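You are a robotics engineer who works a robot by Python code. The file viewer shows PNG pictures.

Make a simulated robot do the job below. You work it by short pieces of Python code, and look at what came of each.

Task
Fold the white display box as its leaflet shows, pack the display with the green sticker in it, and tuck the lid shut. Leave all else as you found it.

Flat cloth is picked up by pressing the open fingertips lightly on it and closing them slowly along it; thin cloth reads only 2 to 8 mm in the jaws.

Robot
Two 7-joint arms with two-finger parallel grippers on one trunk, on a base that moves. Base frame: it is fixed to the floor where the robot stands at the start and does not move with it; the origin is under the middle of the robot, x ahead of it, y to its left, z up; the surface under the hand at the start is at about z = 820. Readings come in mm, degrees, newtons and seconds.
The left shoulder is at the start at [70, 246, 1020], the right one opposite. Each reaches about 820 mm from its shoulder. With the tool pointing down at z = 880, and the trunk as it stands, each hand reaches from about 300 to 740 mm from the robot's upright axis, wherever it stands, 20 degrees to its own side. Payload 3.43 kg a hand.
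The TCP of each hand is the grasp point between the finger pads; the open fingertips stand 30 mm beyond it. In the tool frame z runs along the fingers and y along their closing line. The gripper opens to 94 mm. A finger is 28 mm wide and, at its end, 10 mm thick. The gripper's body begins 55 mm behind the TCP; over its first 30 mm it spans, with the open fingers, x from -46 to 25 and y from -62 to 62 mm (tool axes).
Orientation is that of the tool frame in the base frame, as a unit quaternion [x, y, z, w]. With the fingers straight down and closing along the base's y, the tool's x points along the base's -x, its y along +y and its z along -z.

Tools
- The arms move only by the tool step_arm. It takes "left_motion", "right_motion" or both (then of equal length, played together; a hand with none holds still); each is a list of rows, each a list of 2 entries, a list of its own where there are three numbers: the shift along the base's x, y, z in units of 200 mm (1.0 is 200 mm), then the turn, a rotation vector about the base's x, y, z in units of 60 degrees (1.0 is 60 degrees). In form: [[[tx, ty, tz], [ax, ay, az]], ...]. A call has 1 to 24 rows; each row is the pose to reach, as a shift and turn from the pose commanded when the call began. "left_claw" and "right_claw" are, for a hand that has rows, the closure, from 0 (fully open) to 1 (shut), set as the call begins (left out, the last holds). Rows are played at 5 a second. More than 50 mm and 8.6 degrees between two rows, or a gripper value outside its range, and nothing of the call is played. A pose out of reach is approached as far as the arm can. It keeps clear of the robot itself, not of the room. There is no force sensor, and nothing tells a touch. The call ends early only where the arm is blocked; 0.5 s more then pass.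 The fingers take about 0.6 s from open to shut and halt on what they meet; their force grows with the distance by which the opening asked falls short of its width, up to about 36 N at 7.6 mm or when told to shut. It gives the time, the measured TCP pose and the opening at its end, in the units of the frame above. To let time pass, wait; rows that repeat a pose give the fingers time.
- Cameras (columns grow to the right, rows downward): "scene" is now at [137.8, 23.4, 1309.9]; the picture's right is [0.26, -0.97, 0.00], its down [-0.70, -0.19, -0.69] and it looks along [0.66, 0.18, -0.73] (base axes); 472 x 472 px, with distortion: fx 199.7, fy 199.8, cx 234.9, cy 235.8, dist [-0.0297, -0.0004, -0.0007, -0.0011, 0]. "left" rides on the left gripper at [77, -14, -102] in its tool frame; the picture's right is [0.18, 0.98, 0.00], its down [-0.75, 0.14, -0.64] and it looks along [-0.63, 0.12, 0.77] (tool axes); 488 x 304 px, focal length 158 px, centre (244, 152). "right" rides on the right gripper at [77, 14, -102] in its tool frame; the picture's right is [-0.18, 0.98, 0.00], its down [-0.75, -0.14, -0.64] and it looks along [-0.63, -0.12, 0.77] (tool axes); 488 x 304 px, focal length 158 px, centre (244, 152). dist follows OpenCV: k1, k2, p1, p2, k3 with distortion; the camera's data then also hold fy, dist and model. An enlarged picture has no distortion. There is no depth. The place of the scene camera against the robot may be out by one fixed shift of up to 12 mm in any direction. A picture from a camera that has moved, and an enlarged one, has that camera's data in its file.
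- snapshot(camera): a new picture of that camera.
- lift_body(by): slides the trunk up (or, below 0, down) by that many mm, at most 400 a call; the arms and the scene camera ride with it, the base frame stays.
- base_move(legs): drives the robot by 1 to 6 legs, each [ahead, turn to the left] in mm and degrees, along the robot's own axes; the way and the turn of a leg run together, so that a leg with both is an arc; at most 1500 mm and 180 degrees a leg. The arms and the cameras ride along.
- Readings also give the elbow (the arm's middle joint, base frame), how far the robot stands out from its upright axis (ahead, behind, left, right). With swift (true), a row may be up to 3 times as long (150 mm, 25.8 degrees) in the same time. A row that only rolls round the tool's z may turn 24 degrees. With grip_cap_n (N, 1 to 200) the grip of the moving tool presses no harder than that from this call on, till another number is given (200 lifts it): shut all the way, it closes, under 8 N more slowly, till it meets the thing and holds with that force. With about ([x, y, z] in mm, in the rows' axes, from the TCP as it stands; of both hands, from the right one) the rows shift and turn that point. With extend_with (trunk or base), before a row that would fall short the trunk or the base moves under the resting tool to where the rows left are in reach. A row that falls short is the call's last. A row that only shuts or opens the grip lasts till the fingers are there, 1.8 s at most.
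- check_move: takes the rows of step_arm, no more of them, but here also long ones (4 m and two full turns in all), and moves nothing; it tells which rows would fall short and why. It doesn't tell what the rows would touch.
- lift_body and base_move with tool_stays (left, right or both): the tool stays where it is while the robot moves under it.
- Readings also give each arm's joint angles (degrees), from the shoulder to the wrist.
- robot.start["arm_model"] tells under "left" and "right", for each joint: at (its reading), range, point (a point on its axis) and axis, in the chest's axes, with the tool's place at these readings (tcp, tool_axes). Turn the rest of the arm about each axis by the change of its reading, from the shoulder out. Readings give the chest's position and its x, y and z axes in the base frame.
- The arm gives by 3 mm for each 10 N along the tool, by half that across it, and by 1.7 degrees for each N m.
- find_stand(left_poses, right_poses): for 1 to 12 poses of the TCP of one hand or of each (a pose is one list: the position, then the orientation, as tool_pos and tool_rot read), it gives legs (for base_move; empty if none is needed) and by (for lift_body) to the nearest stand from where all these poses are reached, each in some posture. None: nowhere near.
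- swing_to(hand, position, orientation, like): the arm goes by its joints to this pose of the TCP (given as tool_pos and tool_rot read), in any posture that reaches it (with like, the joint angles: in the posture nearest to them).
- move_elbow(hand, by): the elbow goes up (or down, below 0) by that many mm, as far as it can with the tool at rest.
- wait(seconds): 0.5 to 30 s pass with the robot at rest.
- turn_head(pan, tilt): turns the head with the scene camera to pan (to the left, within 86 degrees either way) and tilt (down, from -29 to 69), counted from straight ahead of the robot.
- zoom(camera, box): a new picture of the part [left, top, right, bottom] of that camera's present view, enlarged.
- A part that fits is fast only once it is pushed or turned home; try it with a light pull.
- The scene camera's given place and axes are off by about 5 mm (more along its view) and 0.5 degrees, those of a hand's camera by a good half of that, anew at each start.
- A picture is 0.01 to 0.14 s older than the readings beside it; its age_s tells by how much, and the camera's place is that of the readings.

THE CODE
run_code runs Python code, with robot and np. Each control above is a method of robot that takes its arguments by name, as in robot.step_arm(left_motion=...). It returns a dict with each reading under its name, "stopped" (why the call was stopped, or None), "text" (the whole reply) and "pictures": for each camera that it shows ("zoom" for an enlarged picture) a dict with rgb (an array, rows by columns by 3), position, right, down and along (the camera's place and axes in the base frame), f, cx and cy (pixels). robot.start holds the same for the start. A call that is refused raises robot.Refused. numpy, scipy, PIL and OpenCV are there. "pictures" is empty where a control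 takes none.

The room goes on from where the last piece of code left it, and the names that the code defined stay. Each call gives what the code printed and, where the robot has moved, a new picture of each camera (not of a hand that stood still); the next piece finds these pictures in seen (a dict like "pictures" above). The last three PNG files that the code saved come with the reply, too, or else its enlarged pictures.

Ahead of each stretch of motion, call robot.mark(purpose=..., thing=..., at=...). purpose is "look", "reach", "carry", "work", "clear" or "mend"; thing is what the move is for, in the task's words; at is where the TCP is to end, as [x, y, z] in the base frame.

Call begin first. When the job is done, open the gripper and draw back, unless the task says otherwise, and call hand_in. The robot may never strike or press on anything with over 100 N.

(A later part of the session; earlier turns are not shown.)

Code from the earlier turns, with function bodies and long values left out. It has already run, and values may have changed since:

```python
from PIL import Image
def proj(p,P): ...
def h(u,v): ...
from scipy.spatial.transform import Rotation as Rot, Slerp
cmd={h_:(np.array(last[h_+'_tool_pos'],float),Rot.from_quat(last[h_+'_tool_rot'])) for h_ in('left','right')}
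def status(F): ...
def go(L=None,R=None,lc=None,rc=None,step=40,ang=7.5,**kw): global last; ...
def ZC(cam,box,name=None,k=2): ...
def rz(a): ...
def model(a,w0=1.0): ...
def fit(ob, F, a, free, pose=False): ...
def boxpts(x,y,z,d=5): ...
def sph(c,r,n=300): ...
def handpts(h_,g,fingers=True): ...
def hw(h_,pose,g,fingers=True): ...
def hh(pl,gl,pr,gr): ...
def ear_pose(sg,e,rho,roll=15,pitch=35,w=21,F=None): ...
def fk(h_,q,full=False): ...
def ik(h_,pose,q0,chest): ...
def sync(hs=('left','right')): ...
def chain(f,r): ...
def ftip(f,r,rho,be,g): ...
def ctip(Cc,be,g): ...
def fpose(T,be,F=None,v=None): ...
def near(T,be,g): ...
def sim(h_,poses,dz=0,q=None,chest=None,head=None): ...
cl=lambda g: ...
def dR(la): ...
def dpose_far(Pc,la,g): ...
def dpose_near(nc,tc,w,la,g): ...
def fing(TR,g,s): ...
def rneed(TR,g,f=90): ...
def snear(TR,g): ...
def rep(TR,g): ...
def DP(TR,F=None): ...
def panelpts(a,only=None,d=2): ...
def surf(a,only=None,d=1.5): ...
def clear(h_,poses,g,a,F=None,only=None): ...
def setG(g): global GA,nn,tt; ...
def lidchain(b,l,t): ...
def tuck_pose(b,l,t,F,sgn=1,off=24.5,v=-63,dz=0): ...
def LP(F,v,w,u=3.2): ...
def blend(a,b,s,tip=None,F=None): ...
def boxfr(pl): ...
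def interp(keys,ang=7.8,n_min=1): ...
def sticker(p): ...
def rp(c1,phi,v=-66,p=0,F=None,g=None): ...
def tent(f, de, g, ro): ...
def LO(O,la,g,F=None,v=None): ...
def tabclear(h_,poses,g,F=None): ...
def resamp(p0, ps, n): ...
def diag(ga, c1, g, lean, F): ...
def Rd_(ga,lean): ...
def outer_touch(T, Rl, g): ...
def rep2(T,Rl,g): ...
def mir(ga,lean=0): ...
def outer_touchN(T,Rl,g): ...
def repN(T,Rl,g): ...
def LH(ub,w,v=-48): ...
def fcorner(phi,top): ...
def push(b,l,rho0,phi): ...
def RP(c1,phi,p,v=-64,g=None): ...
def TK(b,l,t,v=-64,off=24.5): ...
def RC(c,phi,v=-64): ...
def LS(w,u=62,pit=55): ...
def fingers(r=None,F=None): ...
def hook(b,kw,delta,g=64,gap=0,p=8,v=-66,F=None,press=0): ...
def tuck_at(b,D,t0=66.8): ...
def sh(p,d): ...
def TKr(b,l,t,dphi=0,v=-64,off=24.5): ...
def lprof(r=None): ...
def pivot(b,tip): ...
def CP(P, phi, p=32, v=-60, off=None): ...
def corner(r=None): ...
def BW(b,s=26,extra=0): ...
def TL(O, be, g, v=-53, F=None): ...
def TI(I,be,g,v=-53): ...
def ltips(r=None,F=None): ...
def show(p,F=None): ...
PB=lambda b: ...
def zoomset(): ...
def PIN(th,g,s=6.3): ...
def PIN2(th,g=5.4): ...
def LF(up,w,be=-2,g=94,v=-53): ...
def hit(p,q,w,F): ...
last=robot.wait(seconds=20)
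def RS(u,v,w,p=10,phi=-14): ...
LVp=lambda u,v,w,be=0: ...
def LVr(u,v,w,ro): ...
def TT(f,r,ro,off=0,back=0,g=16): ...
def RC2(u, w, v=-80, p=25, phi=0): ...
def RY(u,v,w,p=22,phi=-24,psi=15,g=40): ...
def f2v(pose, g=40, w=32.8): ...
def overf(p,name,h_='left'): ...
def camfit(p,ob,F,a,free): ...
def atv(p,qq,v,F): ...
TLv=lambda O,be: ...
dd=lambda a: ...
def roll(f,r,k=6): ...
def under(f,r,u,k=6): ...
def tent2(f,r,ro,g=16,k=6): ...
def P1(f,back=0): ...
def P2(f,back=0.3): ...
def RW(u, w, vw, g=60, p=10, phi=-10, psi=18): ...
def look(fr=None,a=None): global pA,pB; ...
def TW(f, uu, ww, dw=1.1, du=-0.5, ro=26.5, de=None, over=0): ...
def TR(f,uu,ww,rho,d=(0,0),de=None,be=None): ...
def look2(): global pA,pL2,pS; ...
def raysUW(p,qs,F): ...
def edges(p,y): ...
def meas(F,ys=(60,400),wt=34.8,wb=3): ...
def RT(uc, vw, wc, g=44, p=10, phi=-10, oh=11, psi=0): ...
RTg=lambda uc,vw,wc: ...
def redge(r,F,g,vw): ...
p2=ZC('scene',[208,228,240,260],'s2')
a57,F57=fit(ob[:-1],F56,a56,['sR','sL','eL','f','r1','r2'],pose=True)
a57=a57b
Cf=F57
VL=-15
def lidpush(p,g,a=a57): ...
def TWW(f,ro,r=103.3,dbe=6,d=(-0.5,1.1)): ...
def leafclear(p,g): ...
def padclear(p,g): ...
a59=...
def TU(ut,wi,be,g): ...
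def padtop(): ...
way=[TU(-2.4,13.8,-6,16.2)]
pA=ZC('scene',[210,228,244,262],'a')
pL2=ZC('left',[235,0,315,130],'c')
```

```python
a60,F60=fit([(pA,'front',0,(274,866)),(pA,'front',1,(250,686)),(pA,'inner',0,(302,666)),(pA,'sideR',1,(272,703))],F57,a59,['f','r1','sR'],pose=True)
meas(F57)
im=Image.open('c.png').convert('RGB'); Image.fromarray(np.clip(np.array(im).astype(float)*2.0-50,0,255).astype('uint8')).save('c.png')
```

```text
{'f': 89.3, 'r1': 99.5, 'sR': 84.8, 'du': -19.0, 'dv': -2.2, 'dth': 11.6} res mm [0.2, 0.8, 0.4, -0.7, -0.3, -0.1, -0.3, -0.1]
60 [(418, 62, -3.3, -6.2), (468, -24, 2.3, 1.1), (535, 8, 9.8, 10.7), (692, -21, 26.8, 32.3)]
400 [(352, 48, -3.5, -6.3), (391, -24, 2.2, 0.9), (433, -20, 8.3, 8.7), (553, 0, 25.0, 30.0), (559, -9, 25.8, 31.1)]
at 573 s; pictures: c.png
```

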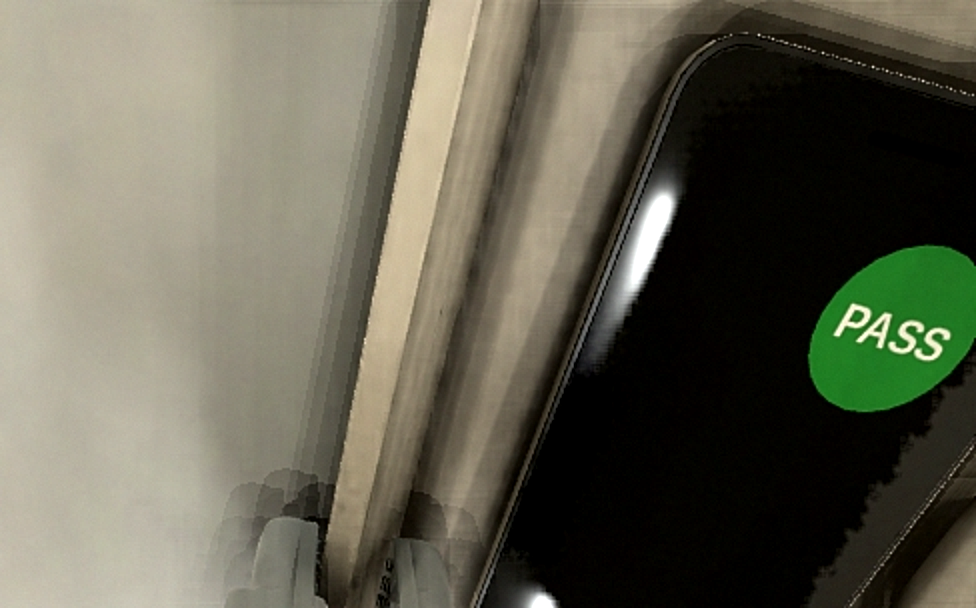

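```python
robot.mark(purpose='work',thing='inner wall of the display box',at=list(TU(-3.0,14.6,-11,10.0)[0]))
go(L=[TU(-3.0,14.6,-11,10.0)],lc=cl(10.0),step=3,ang=3)
status(Cf); print(ltips(),padtop())
def lk():
    global pA,pL2
    pA=ZC('scene',[210,228,244,262],'a'); pL2=ZC('left',[235,0,315,130],'c')
    im=Image.open('c.png').convert('RGB'); Image.fromarray(np.clip(np.array(im).astype(float)*2.0-50,0,255).astype('uint8')).save('c.png')
    meas(F57)
lk()
```

```text
left tip [ -0.3 -17.7  13.3] err [ 0.8 -2.6 -1.2] [-0.2  0.2  0. ] w 9.5 q [99.0, 31.1, 83.4, 87.0, -48.6, -119.7, -90.6]
right tip [ 92.9 -60.2  36.2] err [-0.4 -3.5  3.4] [0.1 0.6 0.2] w 41.0 q [107.1, -6.2, 59.7, 110.7, -17.5, 128.8, -87.5]
t 574.3 chest [18.1, 9.9, 1016.7] stopped None
[array([ -5. , -17.7,  14.2]), array([  4.3, -17.7,  12.3])] -1.2
60 [(407, -13, -4.2, -8.5), (434, 66, -1.1, -4.5), (486, -31, 4.8, 3.0), (497, -58, 6.0, 4.6), (505, 25, 6.9, 5.7), (524, 17, 9.0, 8.4), (539, 7, 10.7, 10.5), (545, 8, 11.3, 11.4), (676, -19, 25.3, 29.2), (709, -22, 28.8, 33.6)]
400 [(355, -8, -2.6, -6.5), (365, 49, -1.1, -4.6), (405, -19, 4.7, 2.9), (413, -30, 5.8, 4.3), (440, 18, 9.7, 9.2), (514, -20, 20.0, 22.4), (543, -26, 23.9, 27.5), (565, -17, 26.9, 31.2)]
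at 574 s; pictures: scene, left, a.png, c.png
```

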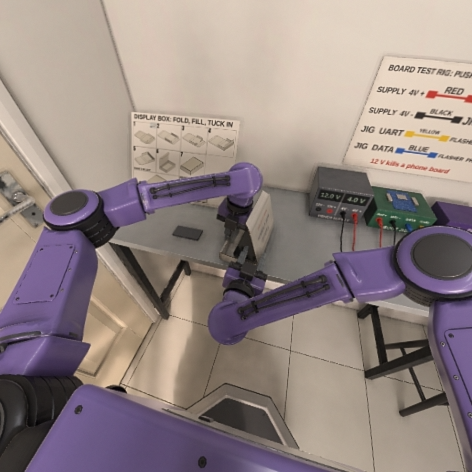

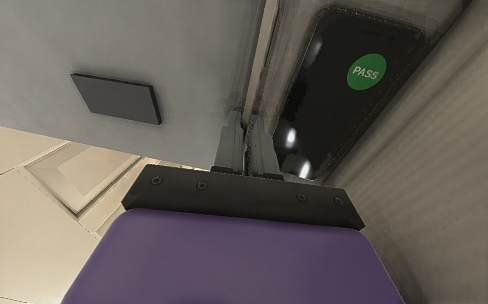

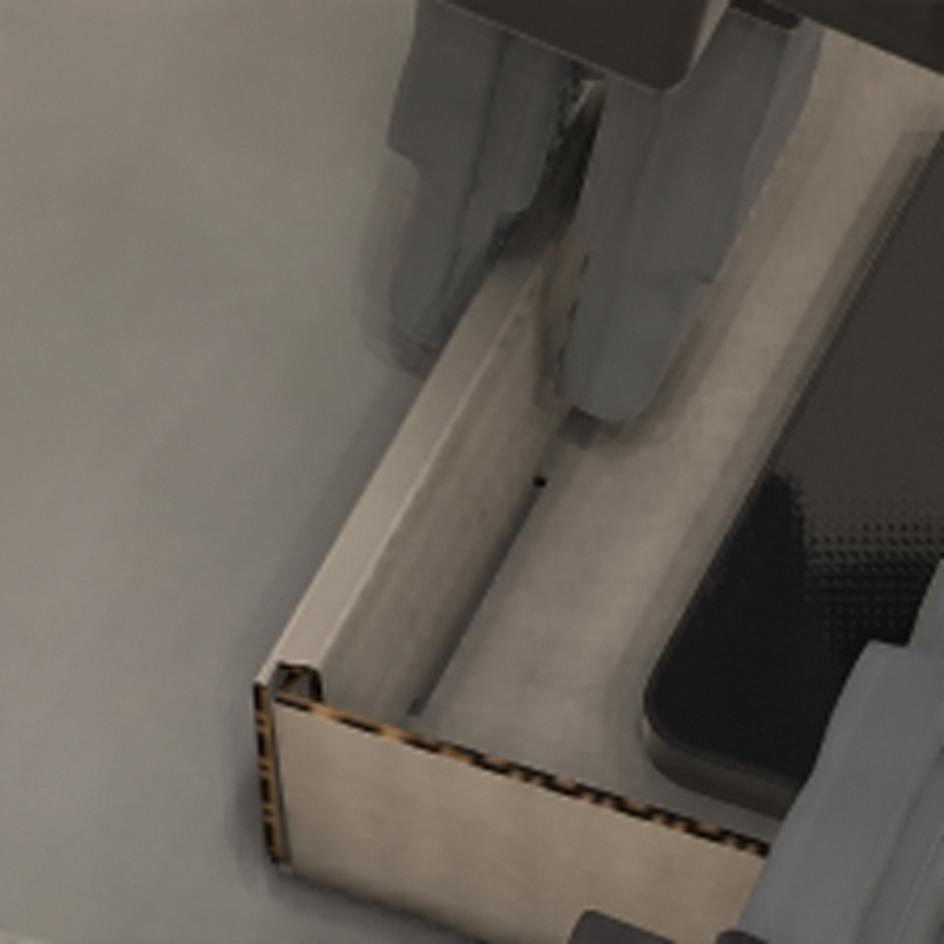

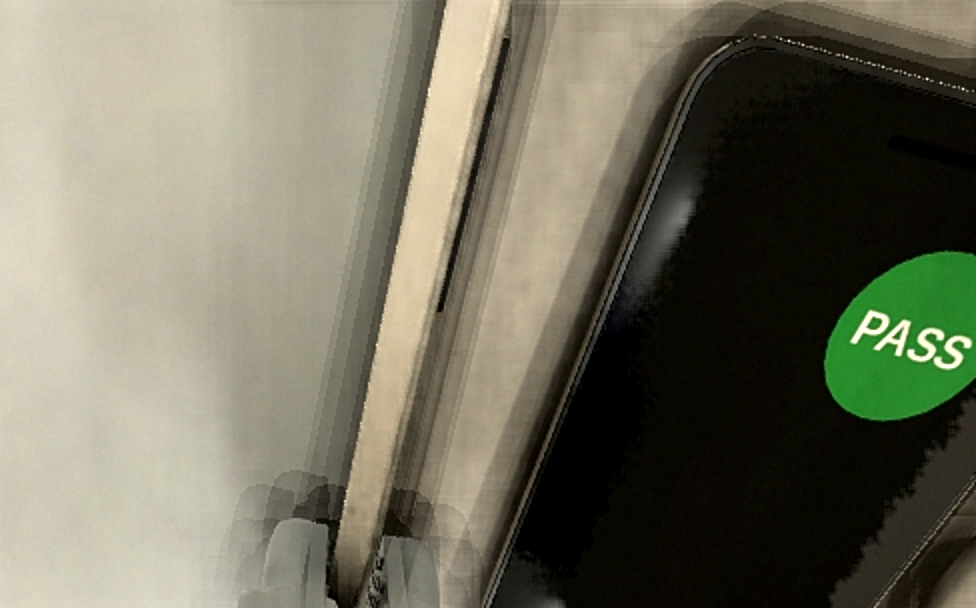

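```python
pZ0=ZC('scene',[214,246,232,264],'z0')
Lp=TU(-2.8,12.0,-11,10.0); Rp=sh(cmd['right'],[0,1.2,0])
robot.mark(purpose='work',thing='tabs of the inner wall into their slots',at=list(Lp[0]))
go(L=[Lp],R=[Rp],step=1.0,ang=3)
status(Cf); print(ltips(),padtop())
lk(); pZ=ZC('scene',[214,246,232,264],'z')
im=Image.new('RGB',(1400,700)); im.paste(Image.open('z0.png').resize((700,700)),(0,0)); im.paste(Image.open('z.png').resize((700,700)),(700,0)); im.save('zz.png')
Image.open('a.png').save('a.png'); Image.open('c.png').save('c.png')
```

```text
left tip [  0.4 -18.3  12.3] err [ 1.8 -3.2  0.4] [-0.2  0.2  0. ] w 9.6 q [98.9, 31.1, 83.3, 86.9, -48.9, -119.5, -90.8]
right tip [ 93.2 -60.   36.1] err [-0.4 -4.5  3.3] [-0.   0.7 -0.3] w 40.7 q [107.0, -6.2, 59.7, 110.6, -17.5, 128.7, -87.5]
t 575.3 chest [17.6, 9.6, 1016.8] stopped None
[array([ -4.3, -18.3,  13.2]), array([  5.1, -18.3,  11.3])] -0.3
60 [(407, -13, -4.0, -8.4), (434, 65, -0.9, -4.4), (488, -36, 5.2, 3.4), (496, -54, 6.1, 4.5), (504, 29, 7.0, 5.7), (523, 14, 9.1, 8.4), (544, 9, 11.4, 11.3), (703, 39, 28.3, 33.0), (709, -32, 28.9, 33.8)]
400 [(355, -7, -2.6, -6.5), (365, 46, -1.1, -4.7), (405, -29, 4.7, 2.8), (412, -17, 5.7, 4.1), (438, 7, 9.4, 8.8), (455, 3, 11.8, 11.9), (514, -19, 20.0, 22.4), (543, -25, 24.0, 27.4), (565, -13, 26.9, 31.2)]
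at 575 s; pictures: scene, zz.png, a.png, c.png
```

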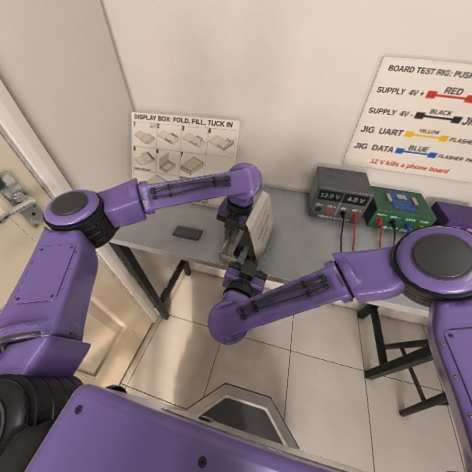

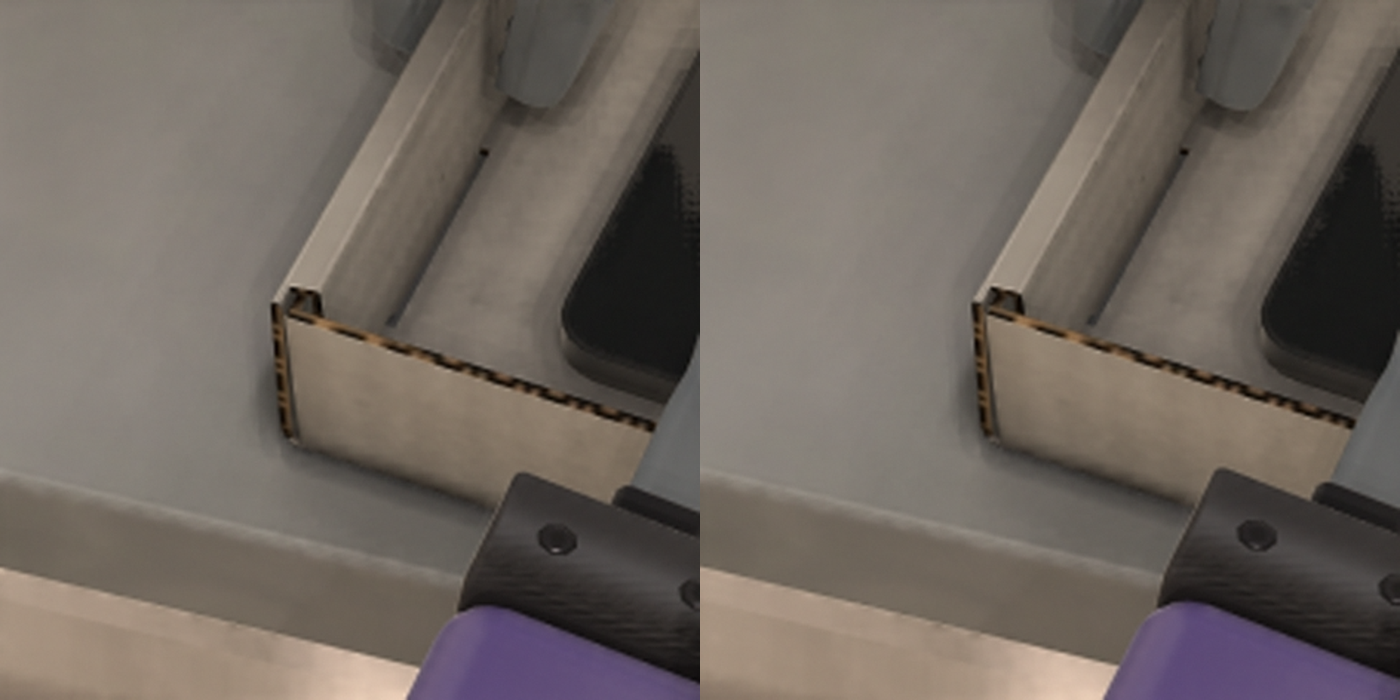

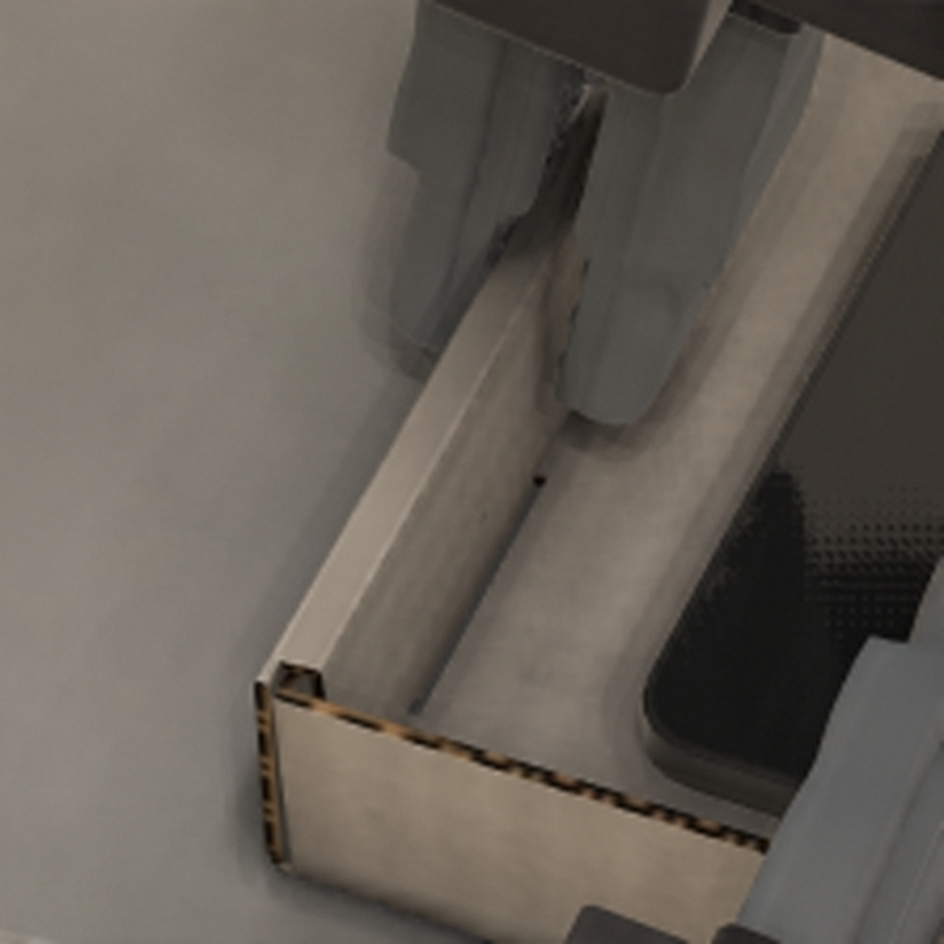

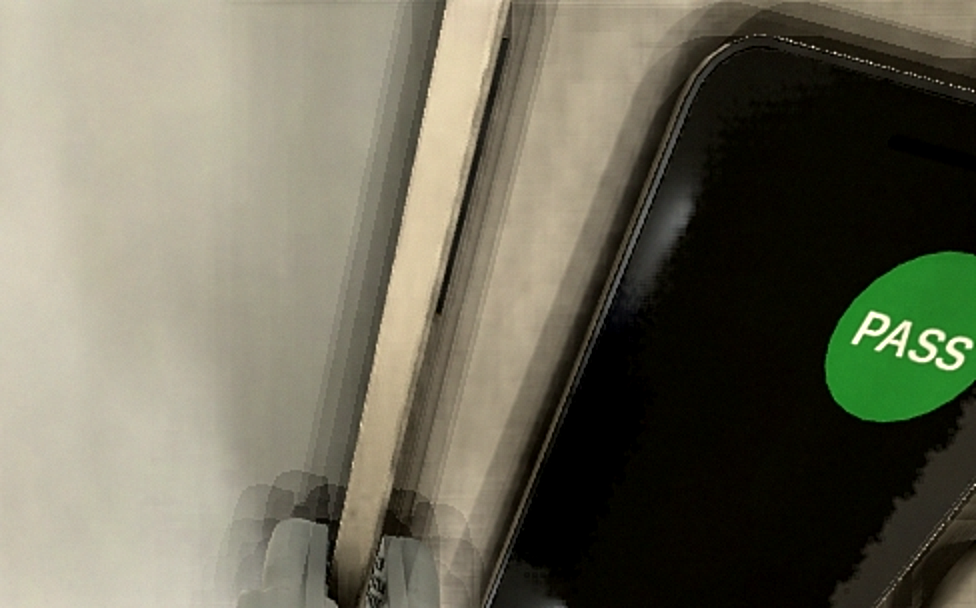

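```python
Image.open('z.png').save('z0.png')
Lp=TU(-3.0,10.6,-11,10.0); Rp=sh(cmd['right'],[0,0.7,0])
robot.mark(purpose='work',thing='tabs of the inner wall into their slots',at=list(Lp[0]))
go(L=[Lp],R=[Rp],step=0.8,ang=3)
status(Cf); print(ltips(),padtop())
def lk2():
    global pZ
    lk(); pZ=ZC('scene',[214,246,232,264],'z')
    im=Image.new('RGB',(1400,700)); im.paste(Image.open('z0.png').resize((700,700)),(0,0)); im.paste(Image.open('z.png').resize((700,700)),(700,0)); im.save('zz.png')
    Image.open('a.png').save('a.png'); Image.open('c.png').save('c.png')
lk2()
```

```text
left tip [ -0.3 -17.7  11.7] err [ 1.6 -2.6  1.2] [-0.2  0.2  0. ] w 9.9 q [98.8, 31.1, 83.3, 86.9, -49.0, -119.4, -90.9]
right tip [ 92.9 -59.3  36.7] err [-0.5 -4.5  3.9] [-0.   0.6 -0. ] w 40.7 q [107.0, -6.1, 59.8, 110.5, -17.3, 128.5, -87.6]
t 576.1 chest [16.5, 9.4, 1017.7] stopped None
[array([ -5.2, -17.7,  12.6]), array([  4.5, -17.7,  10.7])] -1.1
60 [(407, -10, -3.7, -8.1), (424, -9, -1.8, -5.6), (433, 61, -0.8, -4.3), (487, -41, 5.3, 3.5), (495, -48, 6.1, 4.6), (504, 28, 7.1, 5.9), (522, 11, 9.1, 8.4), (544, 9, 11.5, 11.5), (676, -19, 25.5, 29.4), (704, 35, 28.3, 33.0), (710, -32, 28.9, 33.8)]
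400 [(365, 44, -0.8, -4.3), (405, -28, 4.9, 3.0), (413, -16, 6.1, 4.5), (439, 8, 9.7, 9.2), (455, 3, 12.0, 12.1), (516, -20, 20.3, 22.8), (544, -26, 24.1, 27.6), (566, -16, 27.0, 31.4), (573, -14, 27.9, 32.5)]
at 576 s; pictures: scene, zz.png, a.png, c.png
```

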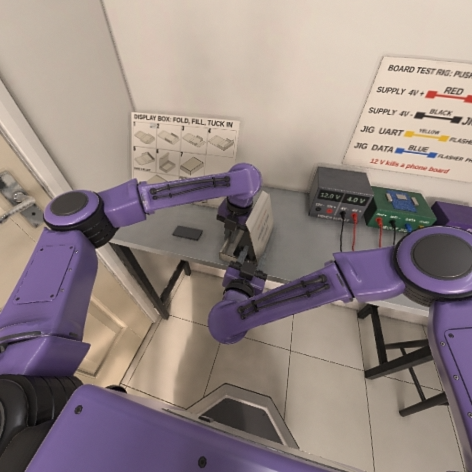

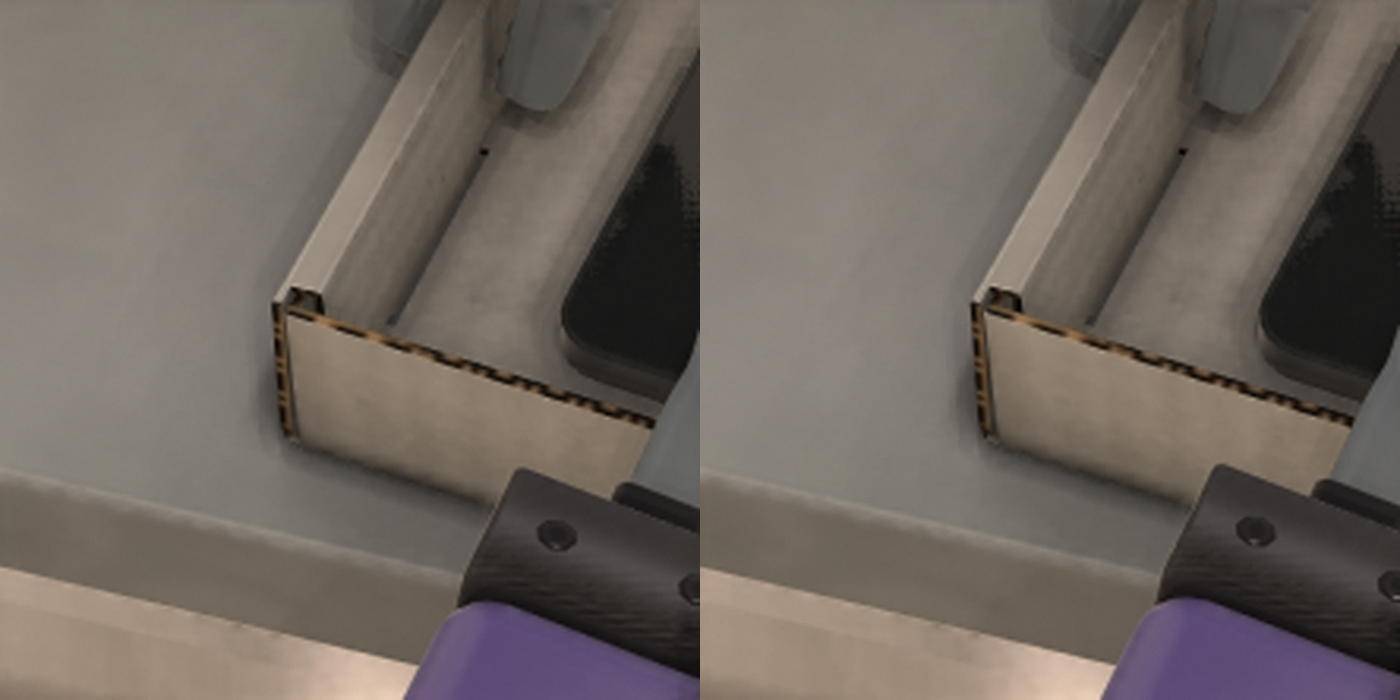

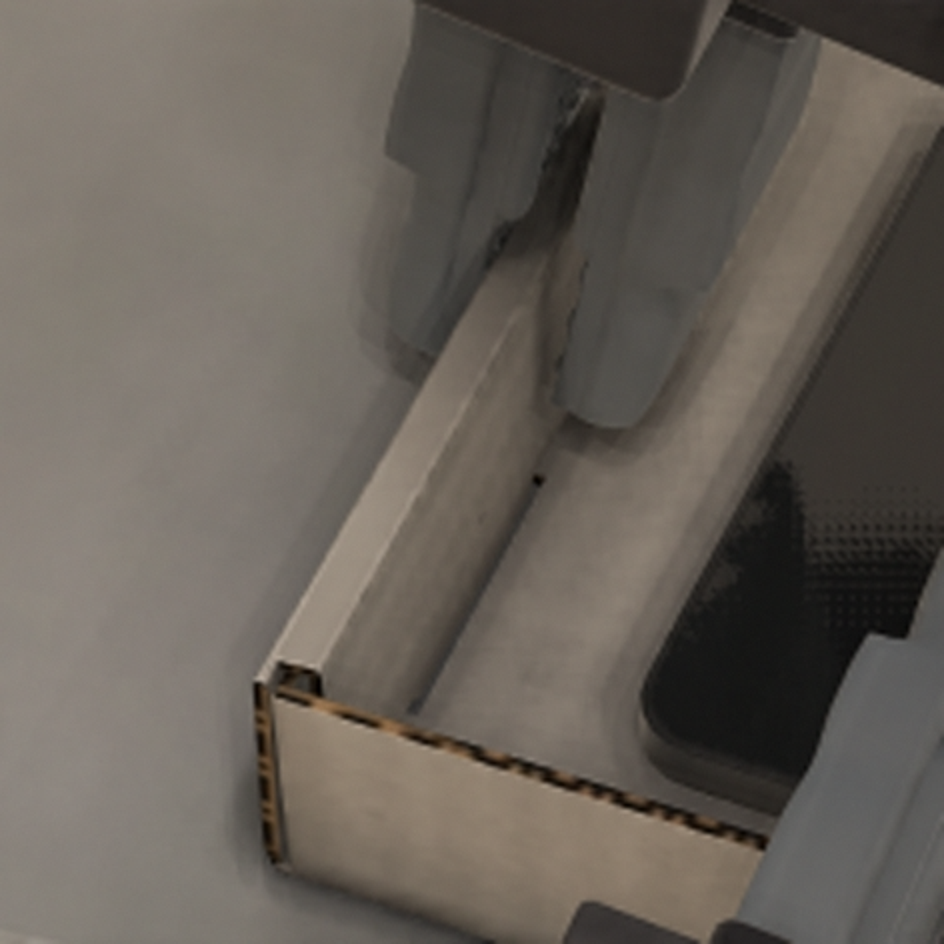

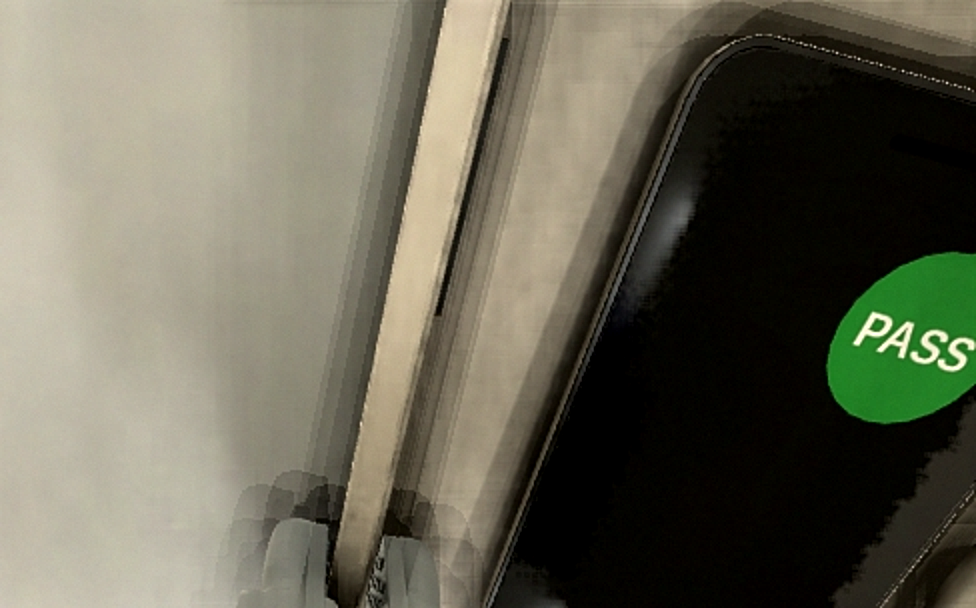

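```python
q1=ZC('left',[230,0,420,120],'q1'); q2=ZC('scene',[217,249,225,257],'q2'); q3=ZC('right',[340,20,420,130],'q3')
```

```text
at 576 s; pictures: q1.png, q2.png, q3.png
```

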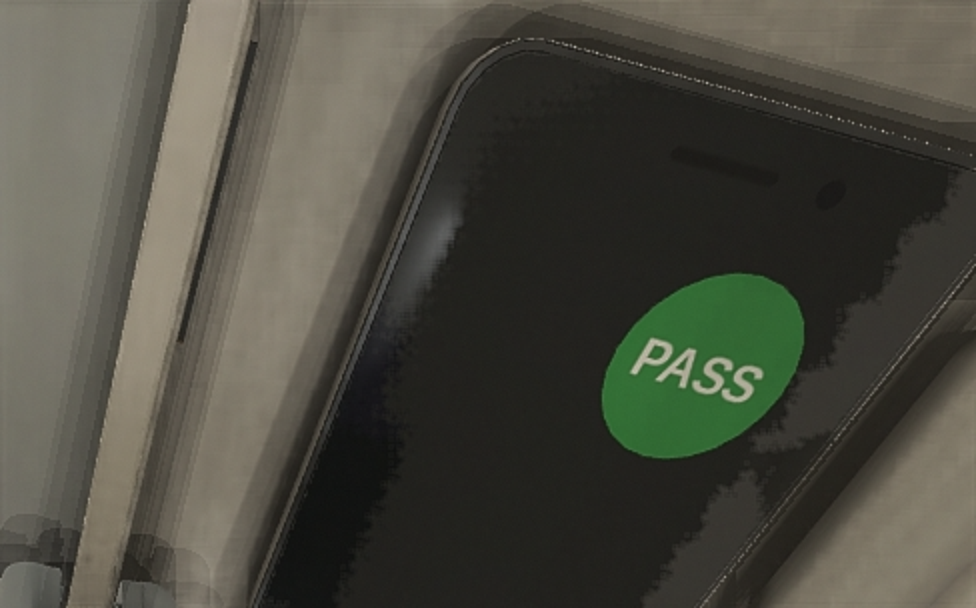

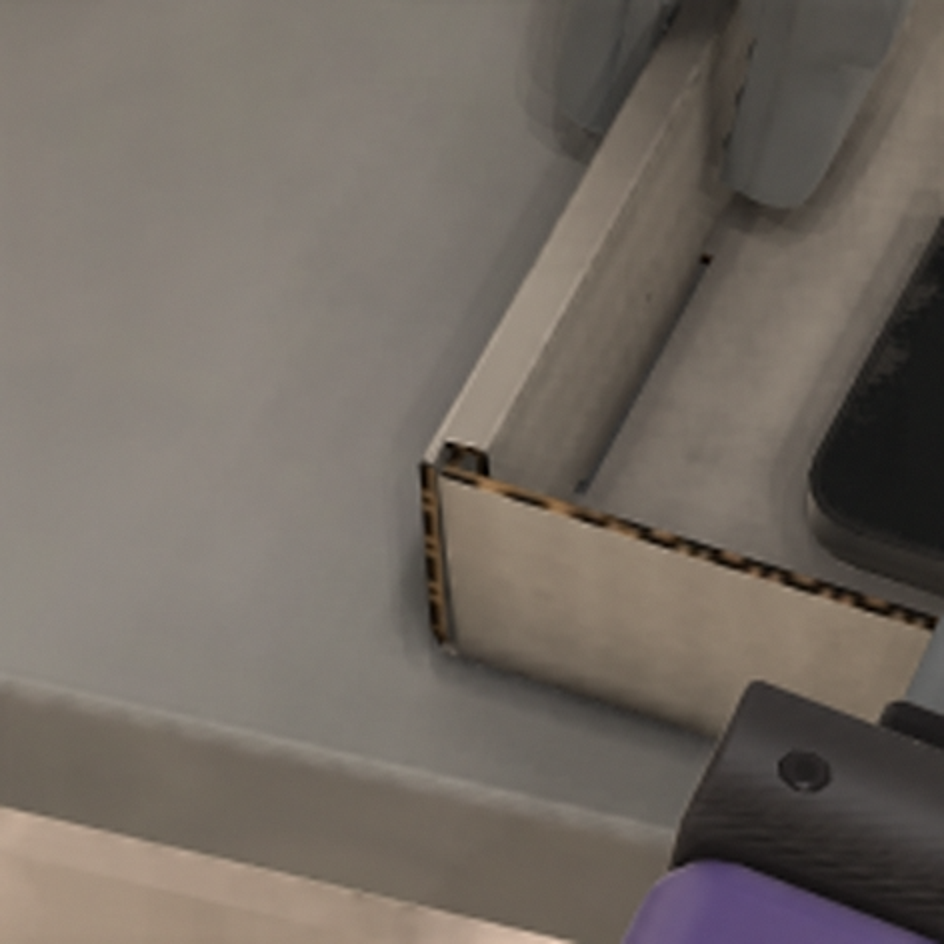

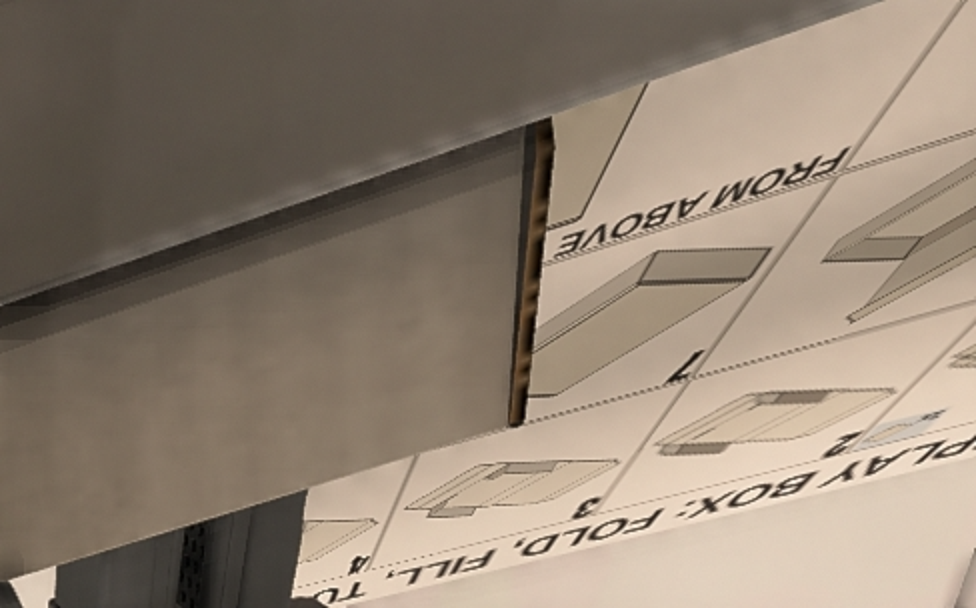

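```python
def pxv(p,pt):
    o=proj(p,Cf.w(pt))[0]
    return [(2*(proj(p,Cf.w(np.array(pt,float)+d))[0]-o)).round(1) for d in np.eye(3)], ((o+.5)*2-.5).round(0)
print(pxv(q2,[2,-91.5,34]), pxv(q2,[5,-50,2]))
im=Image.open('q2.png').crop((400,410,520,530)).resize((960,960),Image.BICUBIC); im.save('q2c.png')
im=Image.open('q2.png').crop((540,230,760,530)).resize((704,960),Image.BICUBIC); im=Image.fromarray(np.clip(np.array(im).astype(float)*2.2-90,0,255).astype('uint8')); im.save('q2d.png')
q4=ZC('scene',[228,190,288,250],'q4')
```

```text
([array([8.9, 2.8]), array([ 4. , -7.1]), array([-0.5, -6.1])], array([455., 439.])) ([array([8.3, 2.5]), array([ 3.5, -6.5]), array([-0.3, -5.8])], array([648., 355.]))
at 576 s; pictures: q2c.png, q2d.png, q4.png
```

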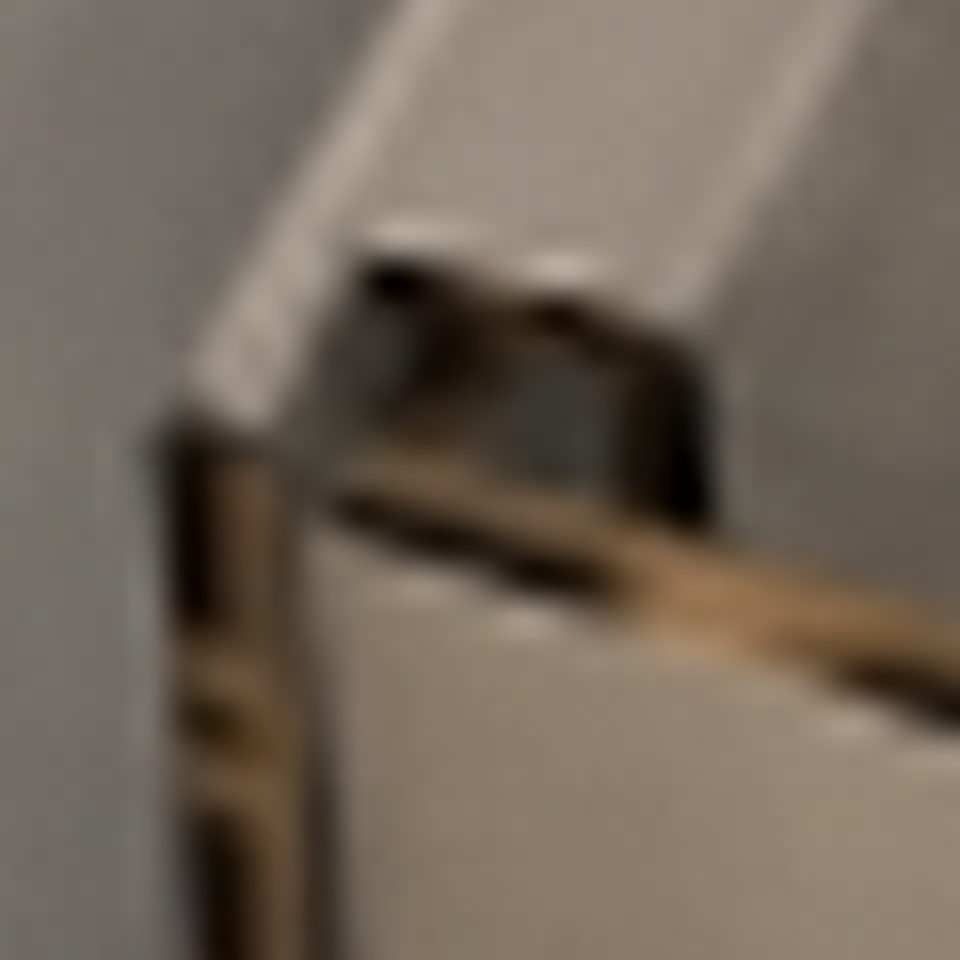

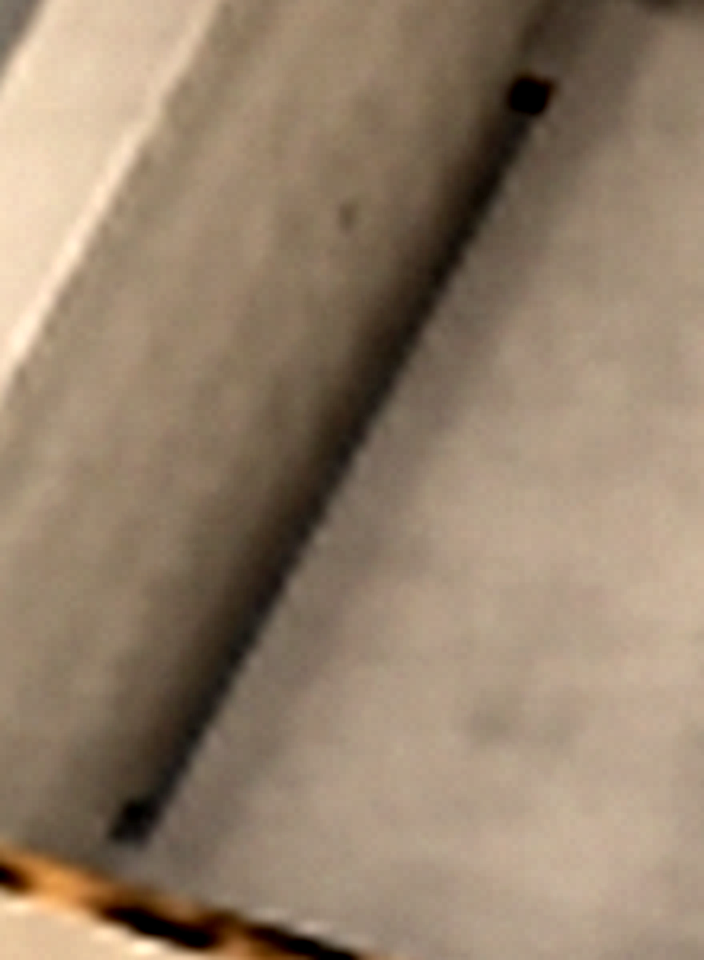

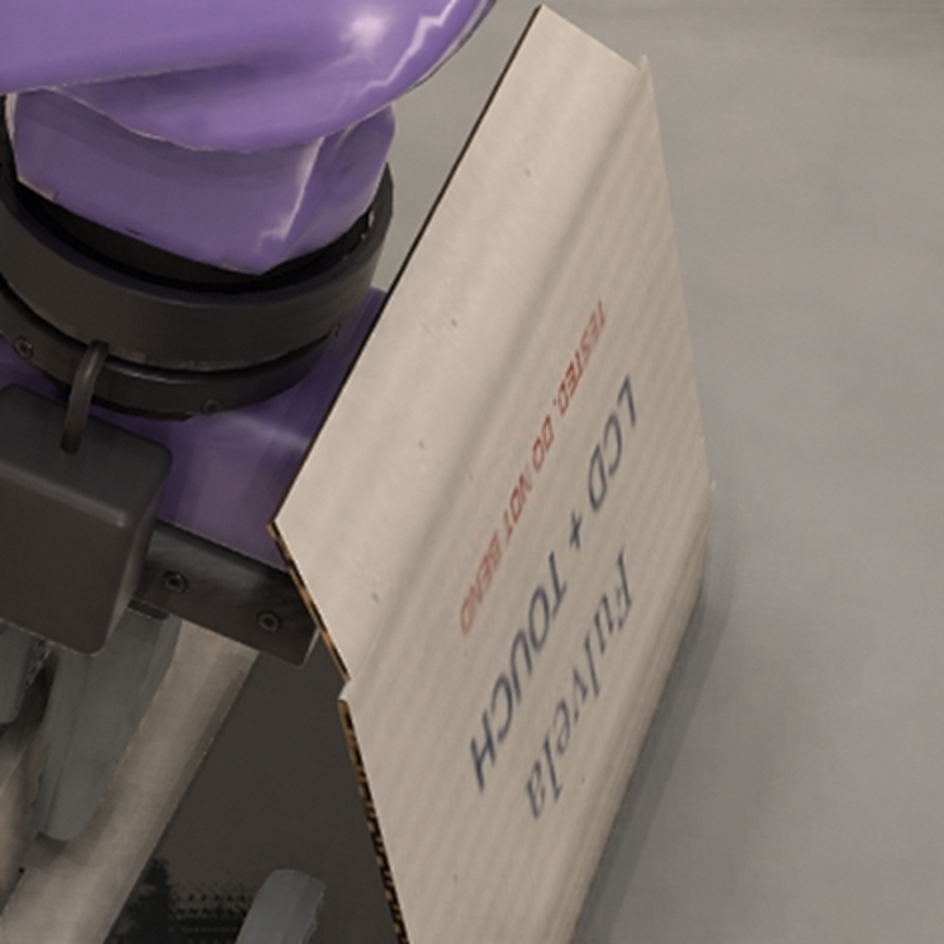

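```python
def ray(p,q,F):
    x,y=h(*q); d=np.array(p['along'])+(x-p['cx'])/p['f']*np.array(p['right'])+(y-p['cy'])/p['f']*np.array(p['down'])
    return F.l(np.array(p['position'])),F.R.T@d
Q=model(a57)['inner']; e1=Q[1]-Q[0]; e1[1]=0; e1/=np.linalg.norm(e1); nrm=np.array([-e1[2],0,e1[0]])
def onin(q):
    o,d=ray(p2,q,F57); P0=Q[0]+0.75*nrm; t=((P0-o)@nrm)/(d@nrm); X=o+t*d; return round(float((X-P0)@e1),2),round(float(X[1]),2)
for n,q in (('speck',(482,343)),('tab far',(614,251)),('tab near',(494,456)),('edge far of tab',(609,235)),('edge near of tab',(479,465)),('corner',(403,599)),('root',(168,643))): print(n,onin(q))
im=Image.fromarray(p2['rgb']).resize((944,944),Image.BICUBIC).crop((380,200,680,500)).resize((900,900),Image.BICUBIC); im.save('t1.png')
# now
def onu(p,q,u):
    o,d=ray(p,q,F57); return (o+d*(u-o[0])/d[0]).round(2)
print('speck now',[atv(q2,(648.5,297),v,F57) for v in (-51,-52,-53)])
print('slot far corner',hit(q2,(712,255),1.75,F57),'near corner',hit(q2,(585,494),1.75,F57))
print('p2 slot far corner',hit(p2,(630,497),1.75,F57),'near corner',hit(p2,(500,737),1.75,F57))
```

```text
speck (20.88, -49.62)
tab far (32.56, -37.12)
tab near (31.79, -68.04)
edge far of tab (30.52, -34.27)
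edge near of tab (30.39, -69.18)
corner (30.28, -88.34)
root (0.53, -91.67)
speck now [array([  5.8, -51. ,  13.4]), array([  6.3, -52. ,  14.7]), array([  6.7, -53. ,  16. ])]
slot far corner [  6.  -33.7   1.8] near corner [  6.  -70.4   1.8]
p2 slot far corner [  6.1 -33.7   1.8] near corner [  5.9 -70.6   1.8]
at 576 s; pictures: t1.png
```

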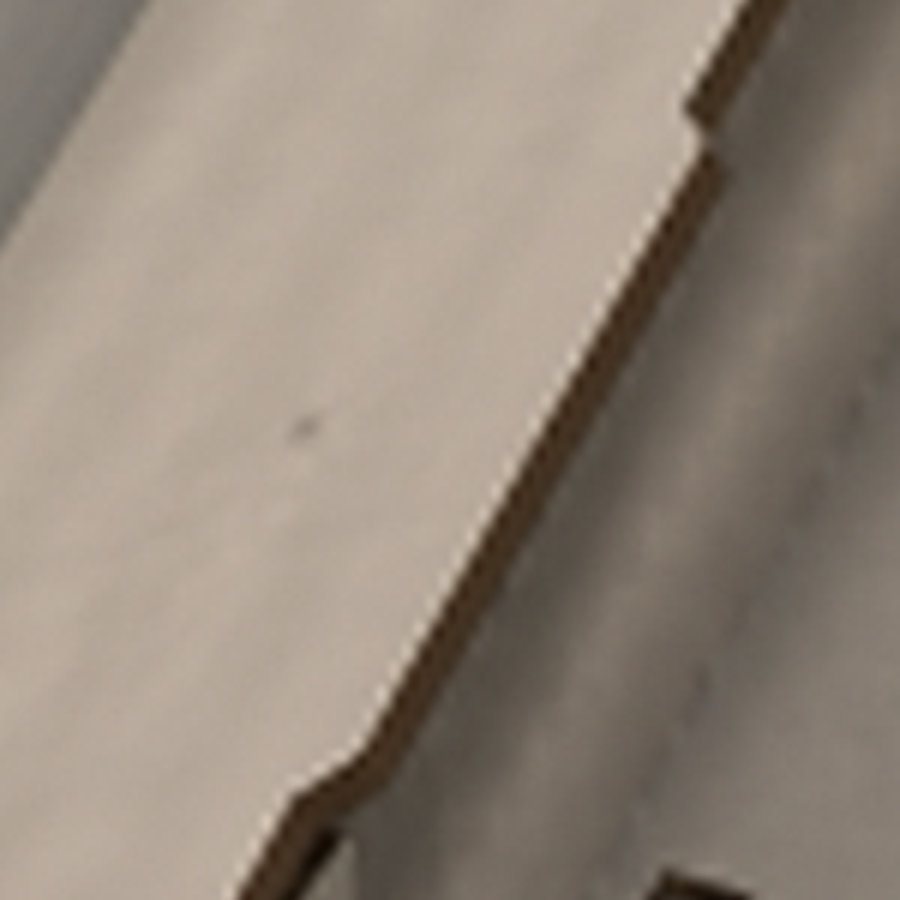

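```python
def speck(p,c,r=14):
    g=np.array(Image.fromarray(p['rgb']).resize((944,944),Image.BICUBIC)).astype(float).mean(2)
    from scipy.ndimage import gaussian_filter
    d=gaussian_filter(g,7)-gaussian_filter(g,1.8); s=d[c[1]-r:c[1]+r,c[0]-r:c[0]+r]; s=np.maximum(s-0.6*s.max(),0); yy,xx=np.mgrid[-r:r,-r:r]
    return np.array([c[0]+(s*xx).sum()/s.sum(),c[1]+(s*yy).sum()/s.sum()])
def depth():
    p=ZC('scene',[217,249,225,257],'q2'); a=speck(p,(648,298)); b=speck(p,(706,259)); print('speck',a.round(1),'slot end',b.round(1),'diff',(a-b).round(1)); return p
a=speck(q2,(648,298)); b=speck(q2,(706,259)); print('before',(a-b).round(1))
Image.open('z.png').save('z0.png')
Lp=TU(-3.1,9.5,-11,10.0); Rp=sh(cmd['right'],[0,0.8,0])
robot.mark(purpose='work',thing='tabs of the inner wall into their slots',at=list(Lp[0]))
go(L=[Lp],R=[Rp],step=0.6,ang=3)
status(Cf); print(ltips(),padtop())
q2=depth(); lk2()
```

```text
before [-56.9  37. ]
left tip [ -1.3 -17.1  11.8] err [ 0.8 -2.   2.4] [-0.1  0.   0. ] w 9.9 q [98.8, 31.2, 83.3, 86.9, -49.1, -119.2, -91.0]
right tip [ 92.9 -59.   36.8] err [-0.5 -5.   4. ] [-0.1  0.6  0.2] w 40.7 q [107.0, -6.0, 59.8, 110.6, -17.3, 128.4, -87.6]
t 576.8 chest [16.5, 9.5, 1017.7] stopped None
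[array([ -6.2, -17.1,  12.7]), array([  3.6, -17.1,  10.8])] -2.1
speck [651.3 295.5] slot end [706.3 259.7] diff [-55.   35.8]
60 [(406, -11, -3.9, -8.2), (424, -10, -1.8, -5.6), (433, 65, -0.8, -4.3), (488, -36, 5.3, 3.6), (495, -57, 6.1, 4.6), (496, -63, 6.2, 4.7), (503, 28, 7.0, 5.7), (522, 12, 9.1, 8.4), (538, 7, 10.8, 10.6), (544, 9, 11.4, 11.4), (677, -22, 25.5, 29.4), (704, 37, 28.2, 33.0), (710, -34, 28.8, 33.7)]
400 [(364, 49, -1.0, -4.5), (405, -34, 4.9, 3.0), (413, -16, 6.0, 4.5), (439, 9, 9.7, 9.2), (455, 5, 11.9, 12.0), (516, -20, 20.3, 22.7), (544, -27, 24.0, 27.6), (562, 18, 26.4, 30.6), (573, -10, 27.8, 32.5)]
at 577 s; pictures: scene, zz.png, a.png, c.png
```

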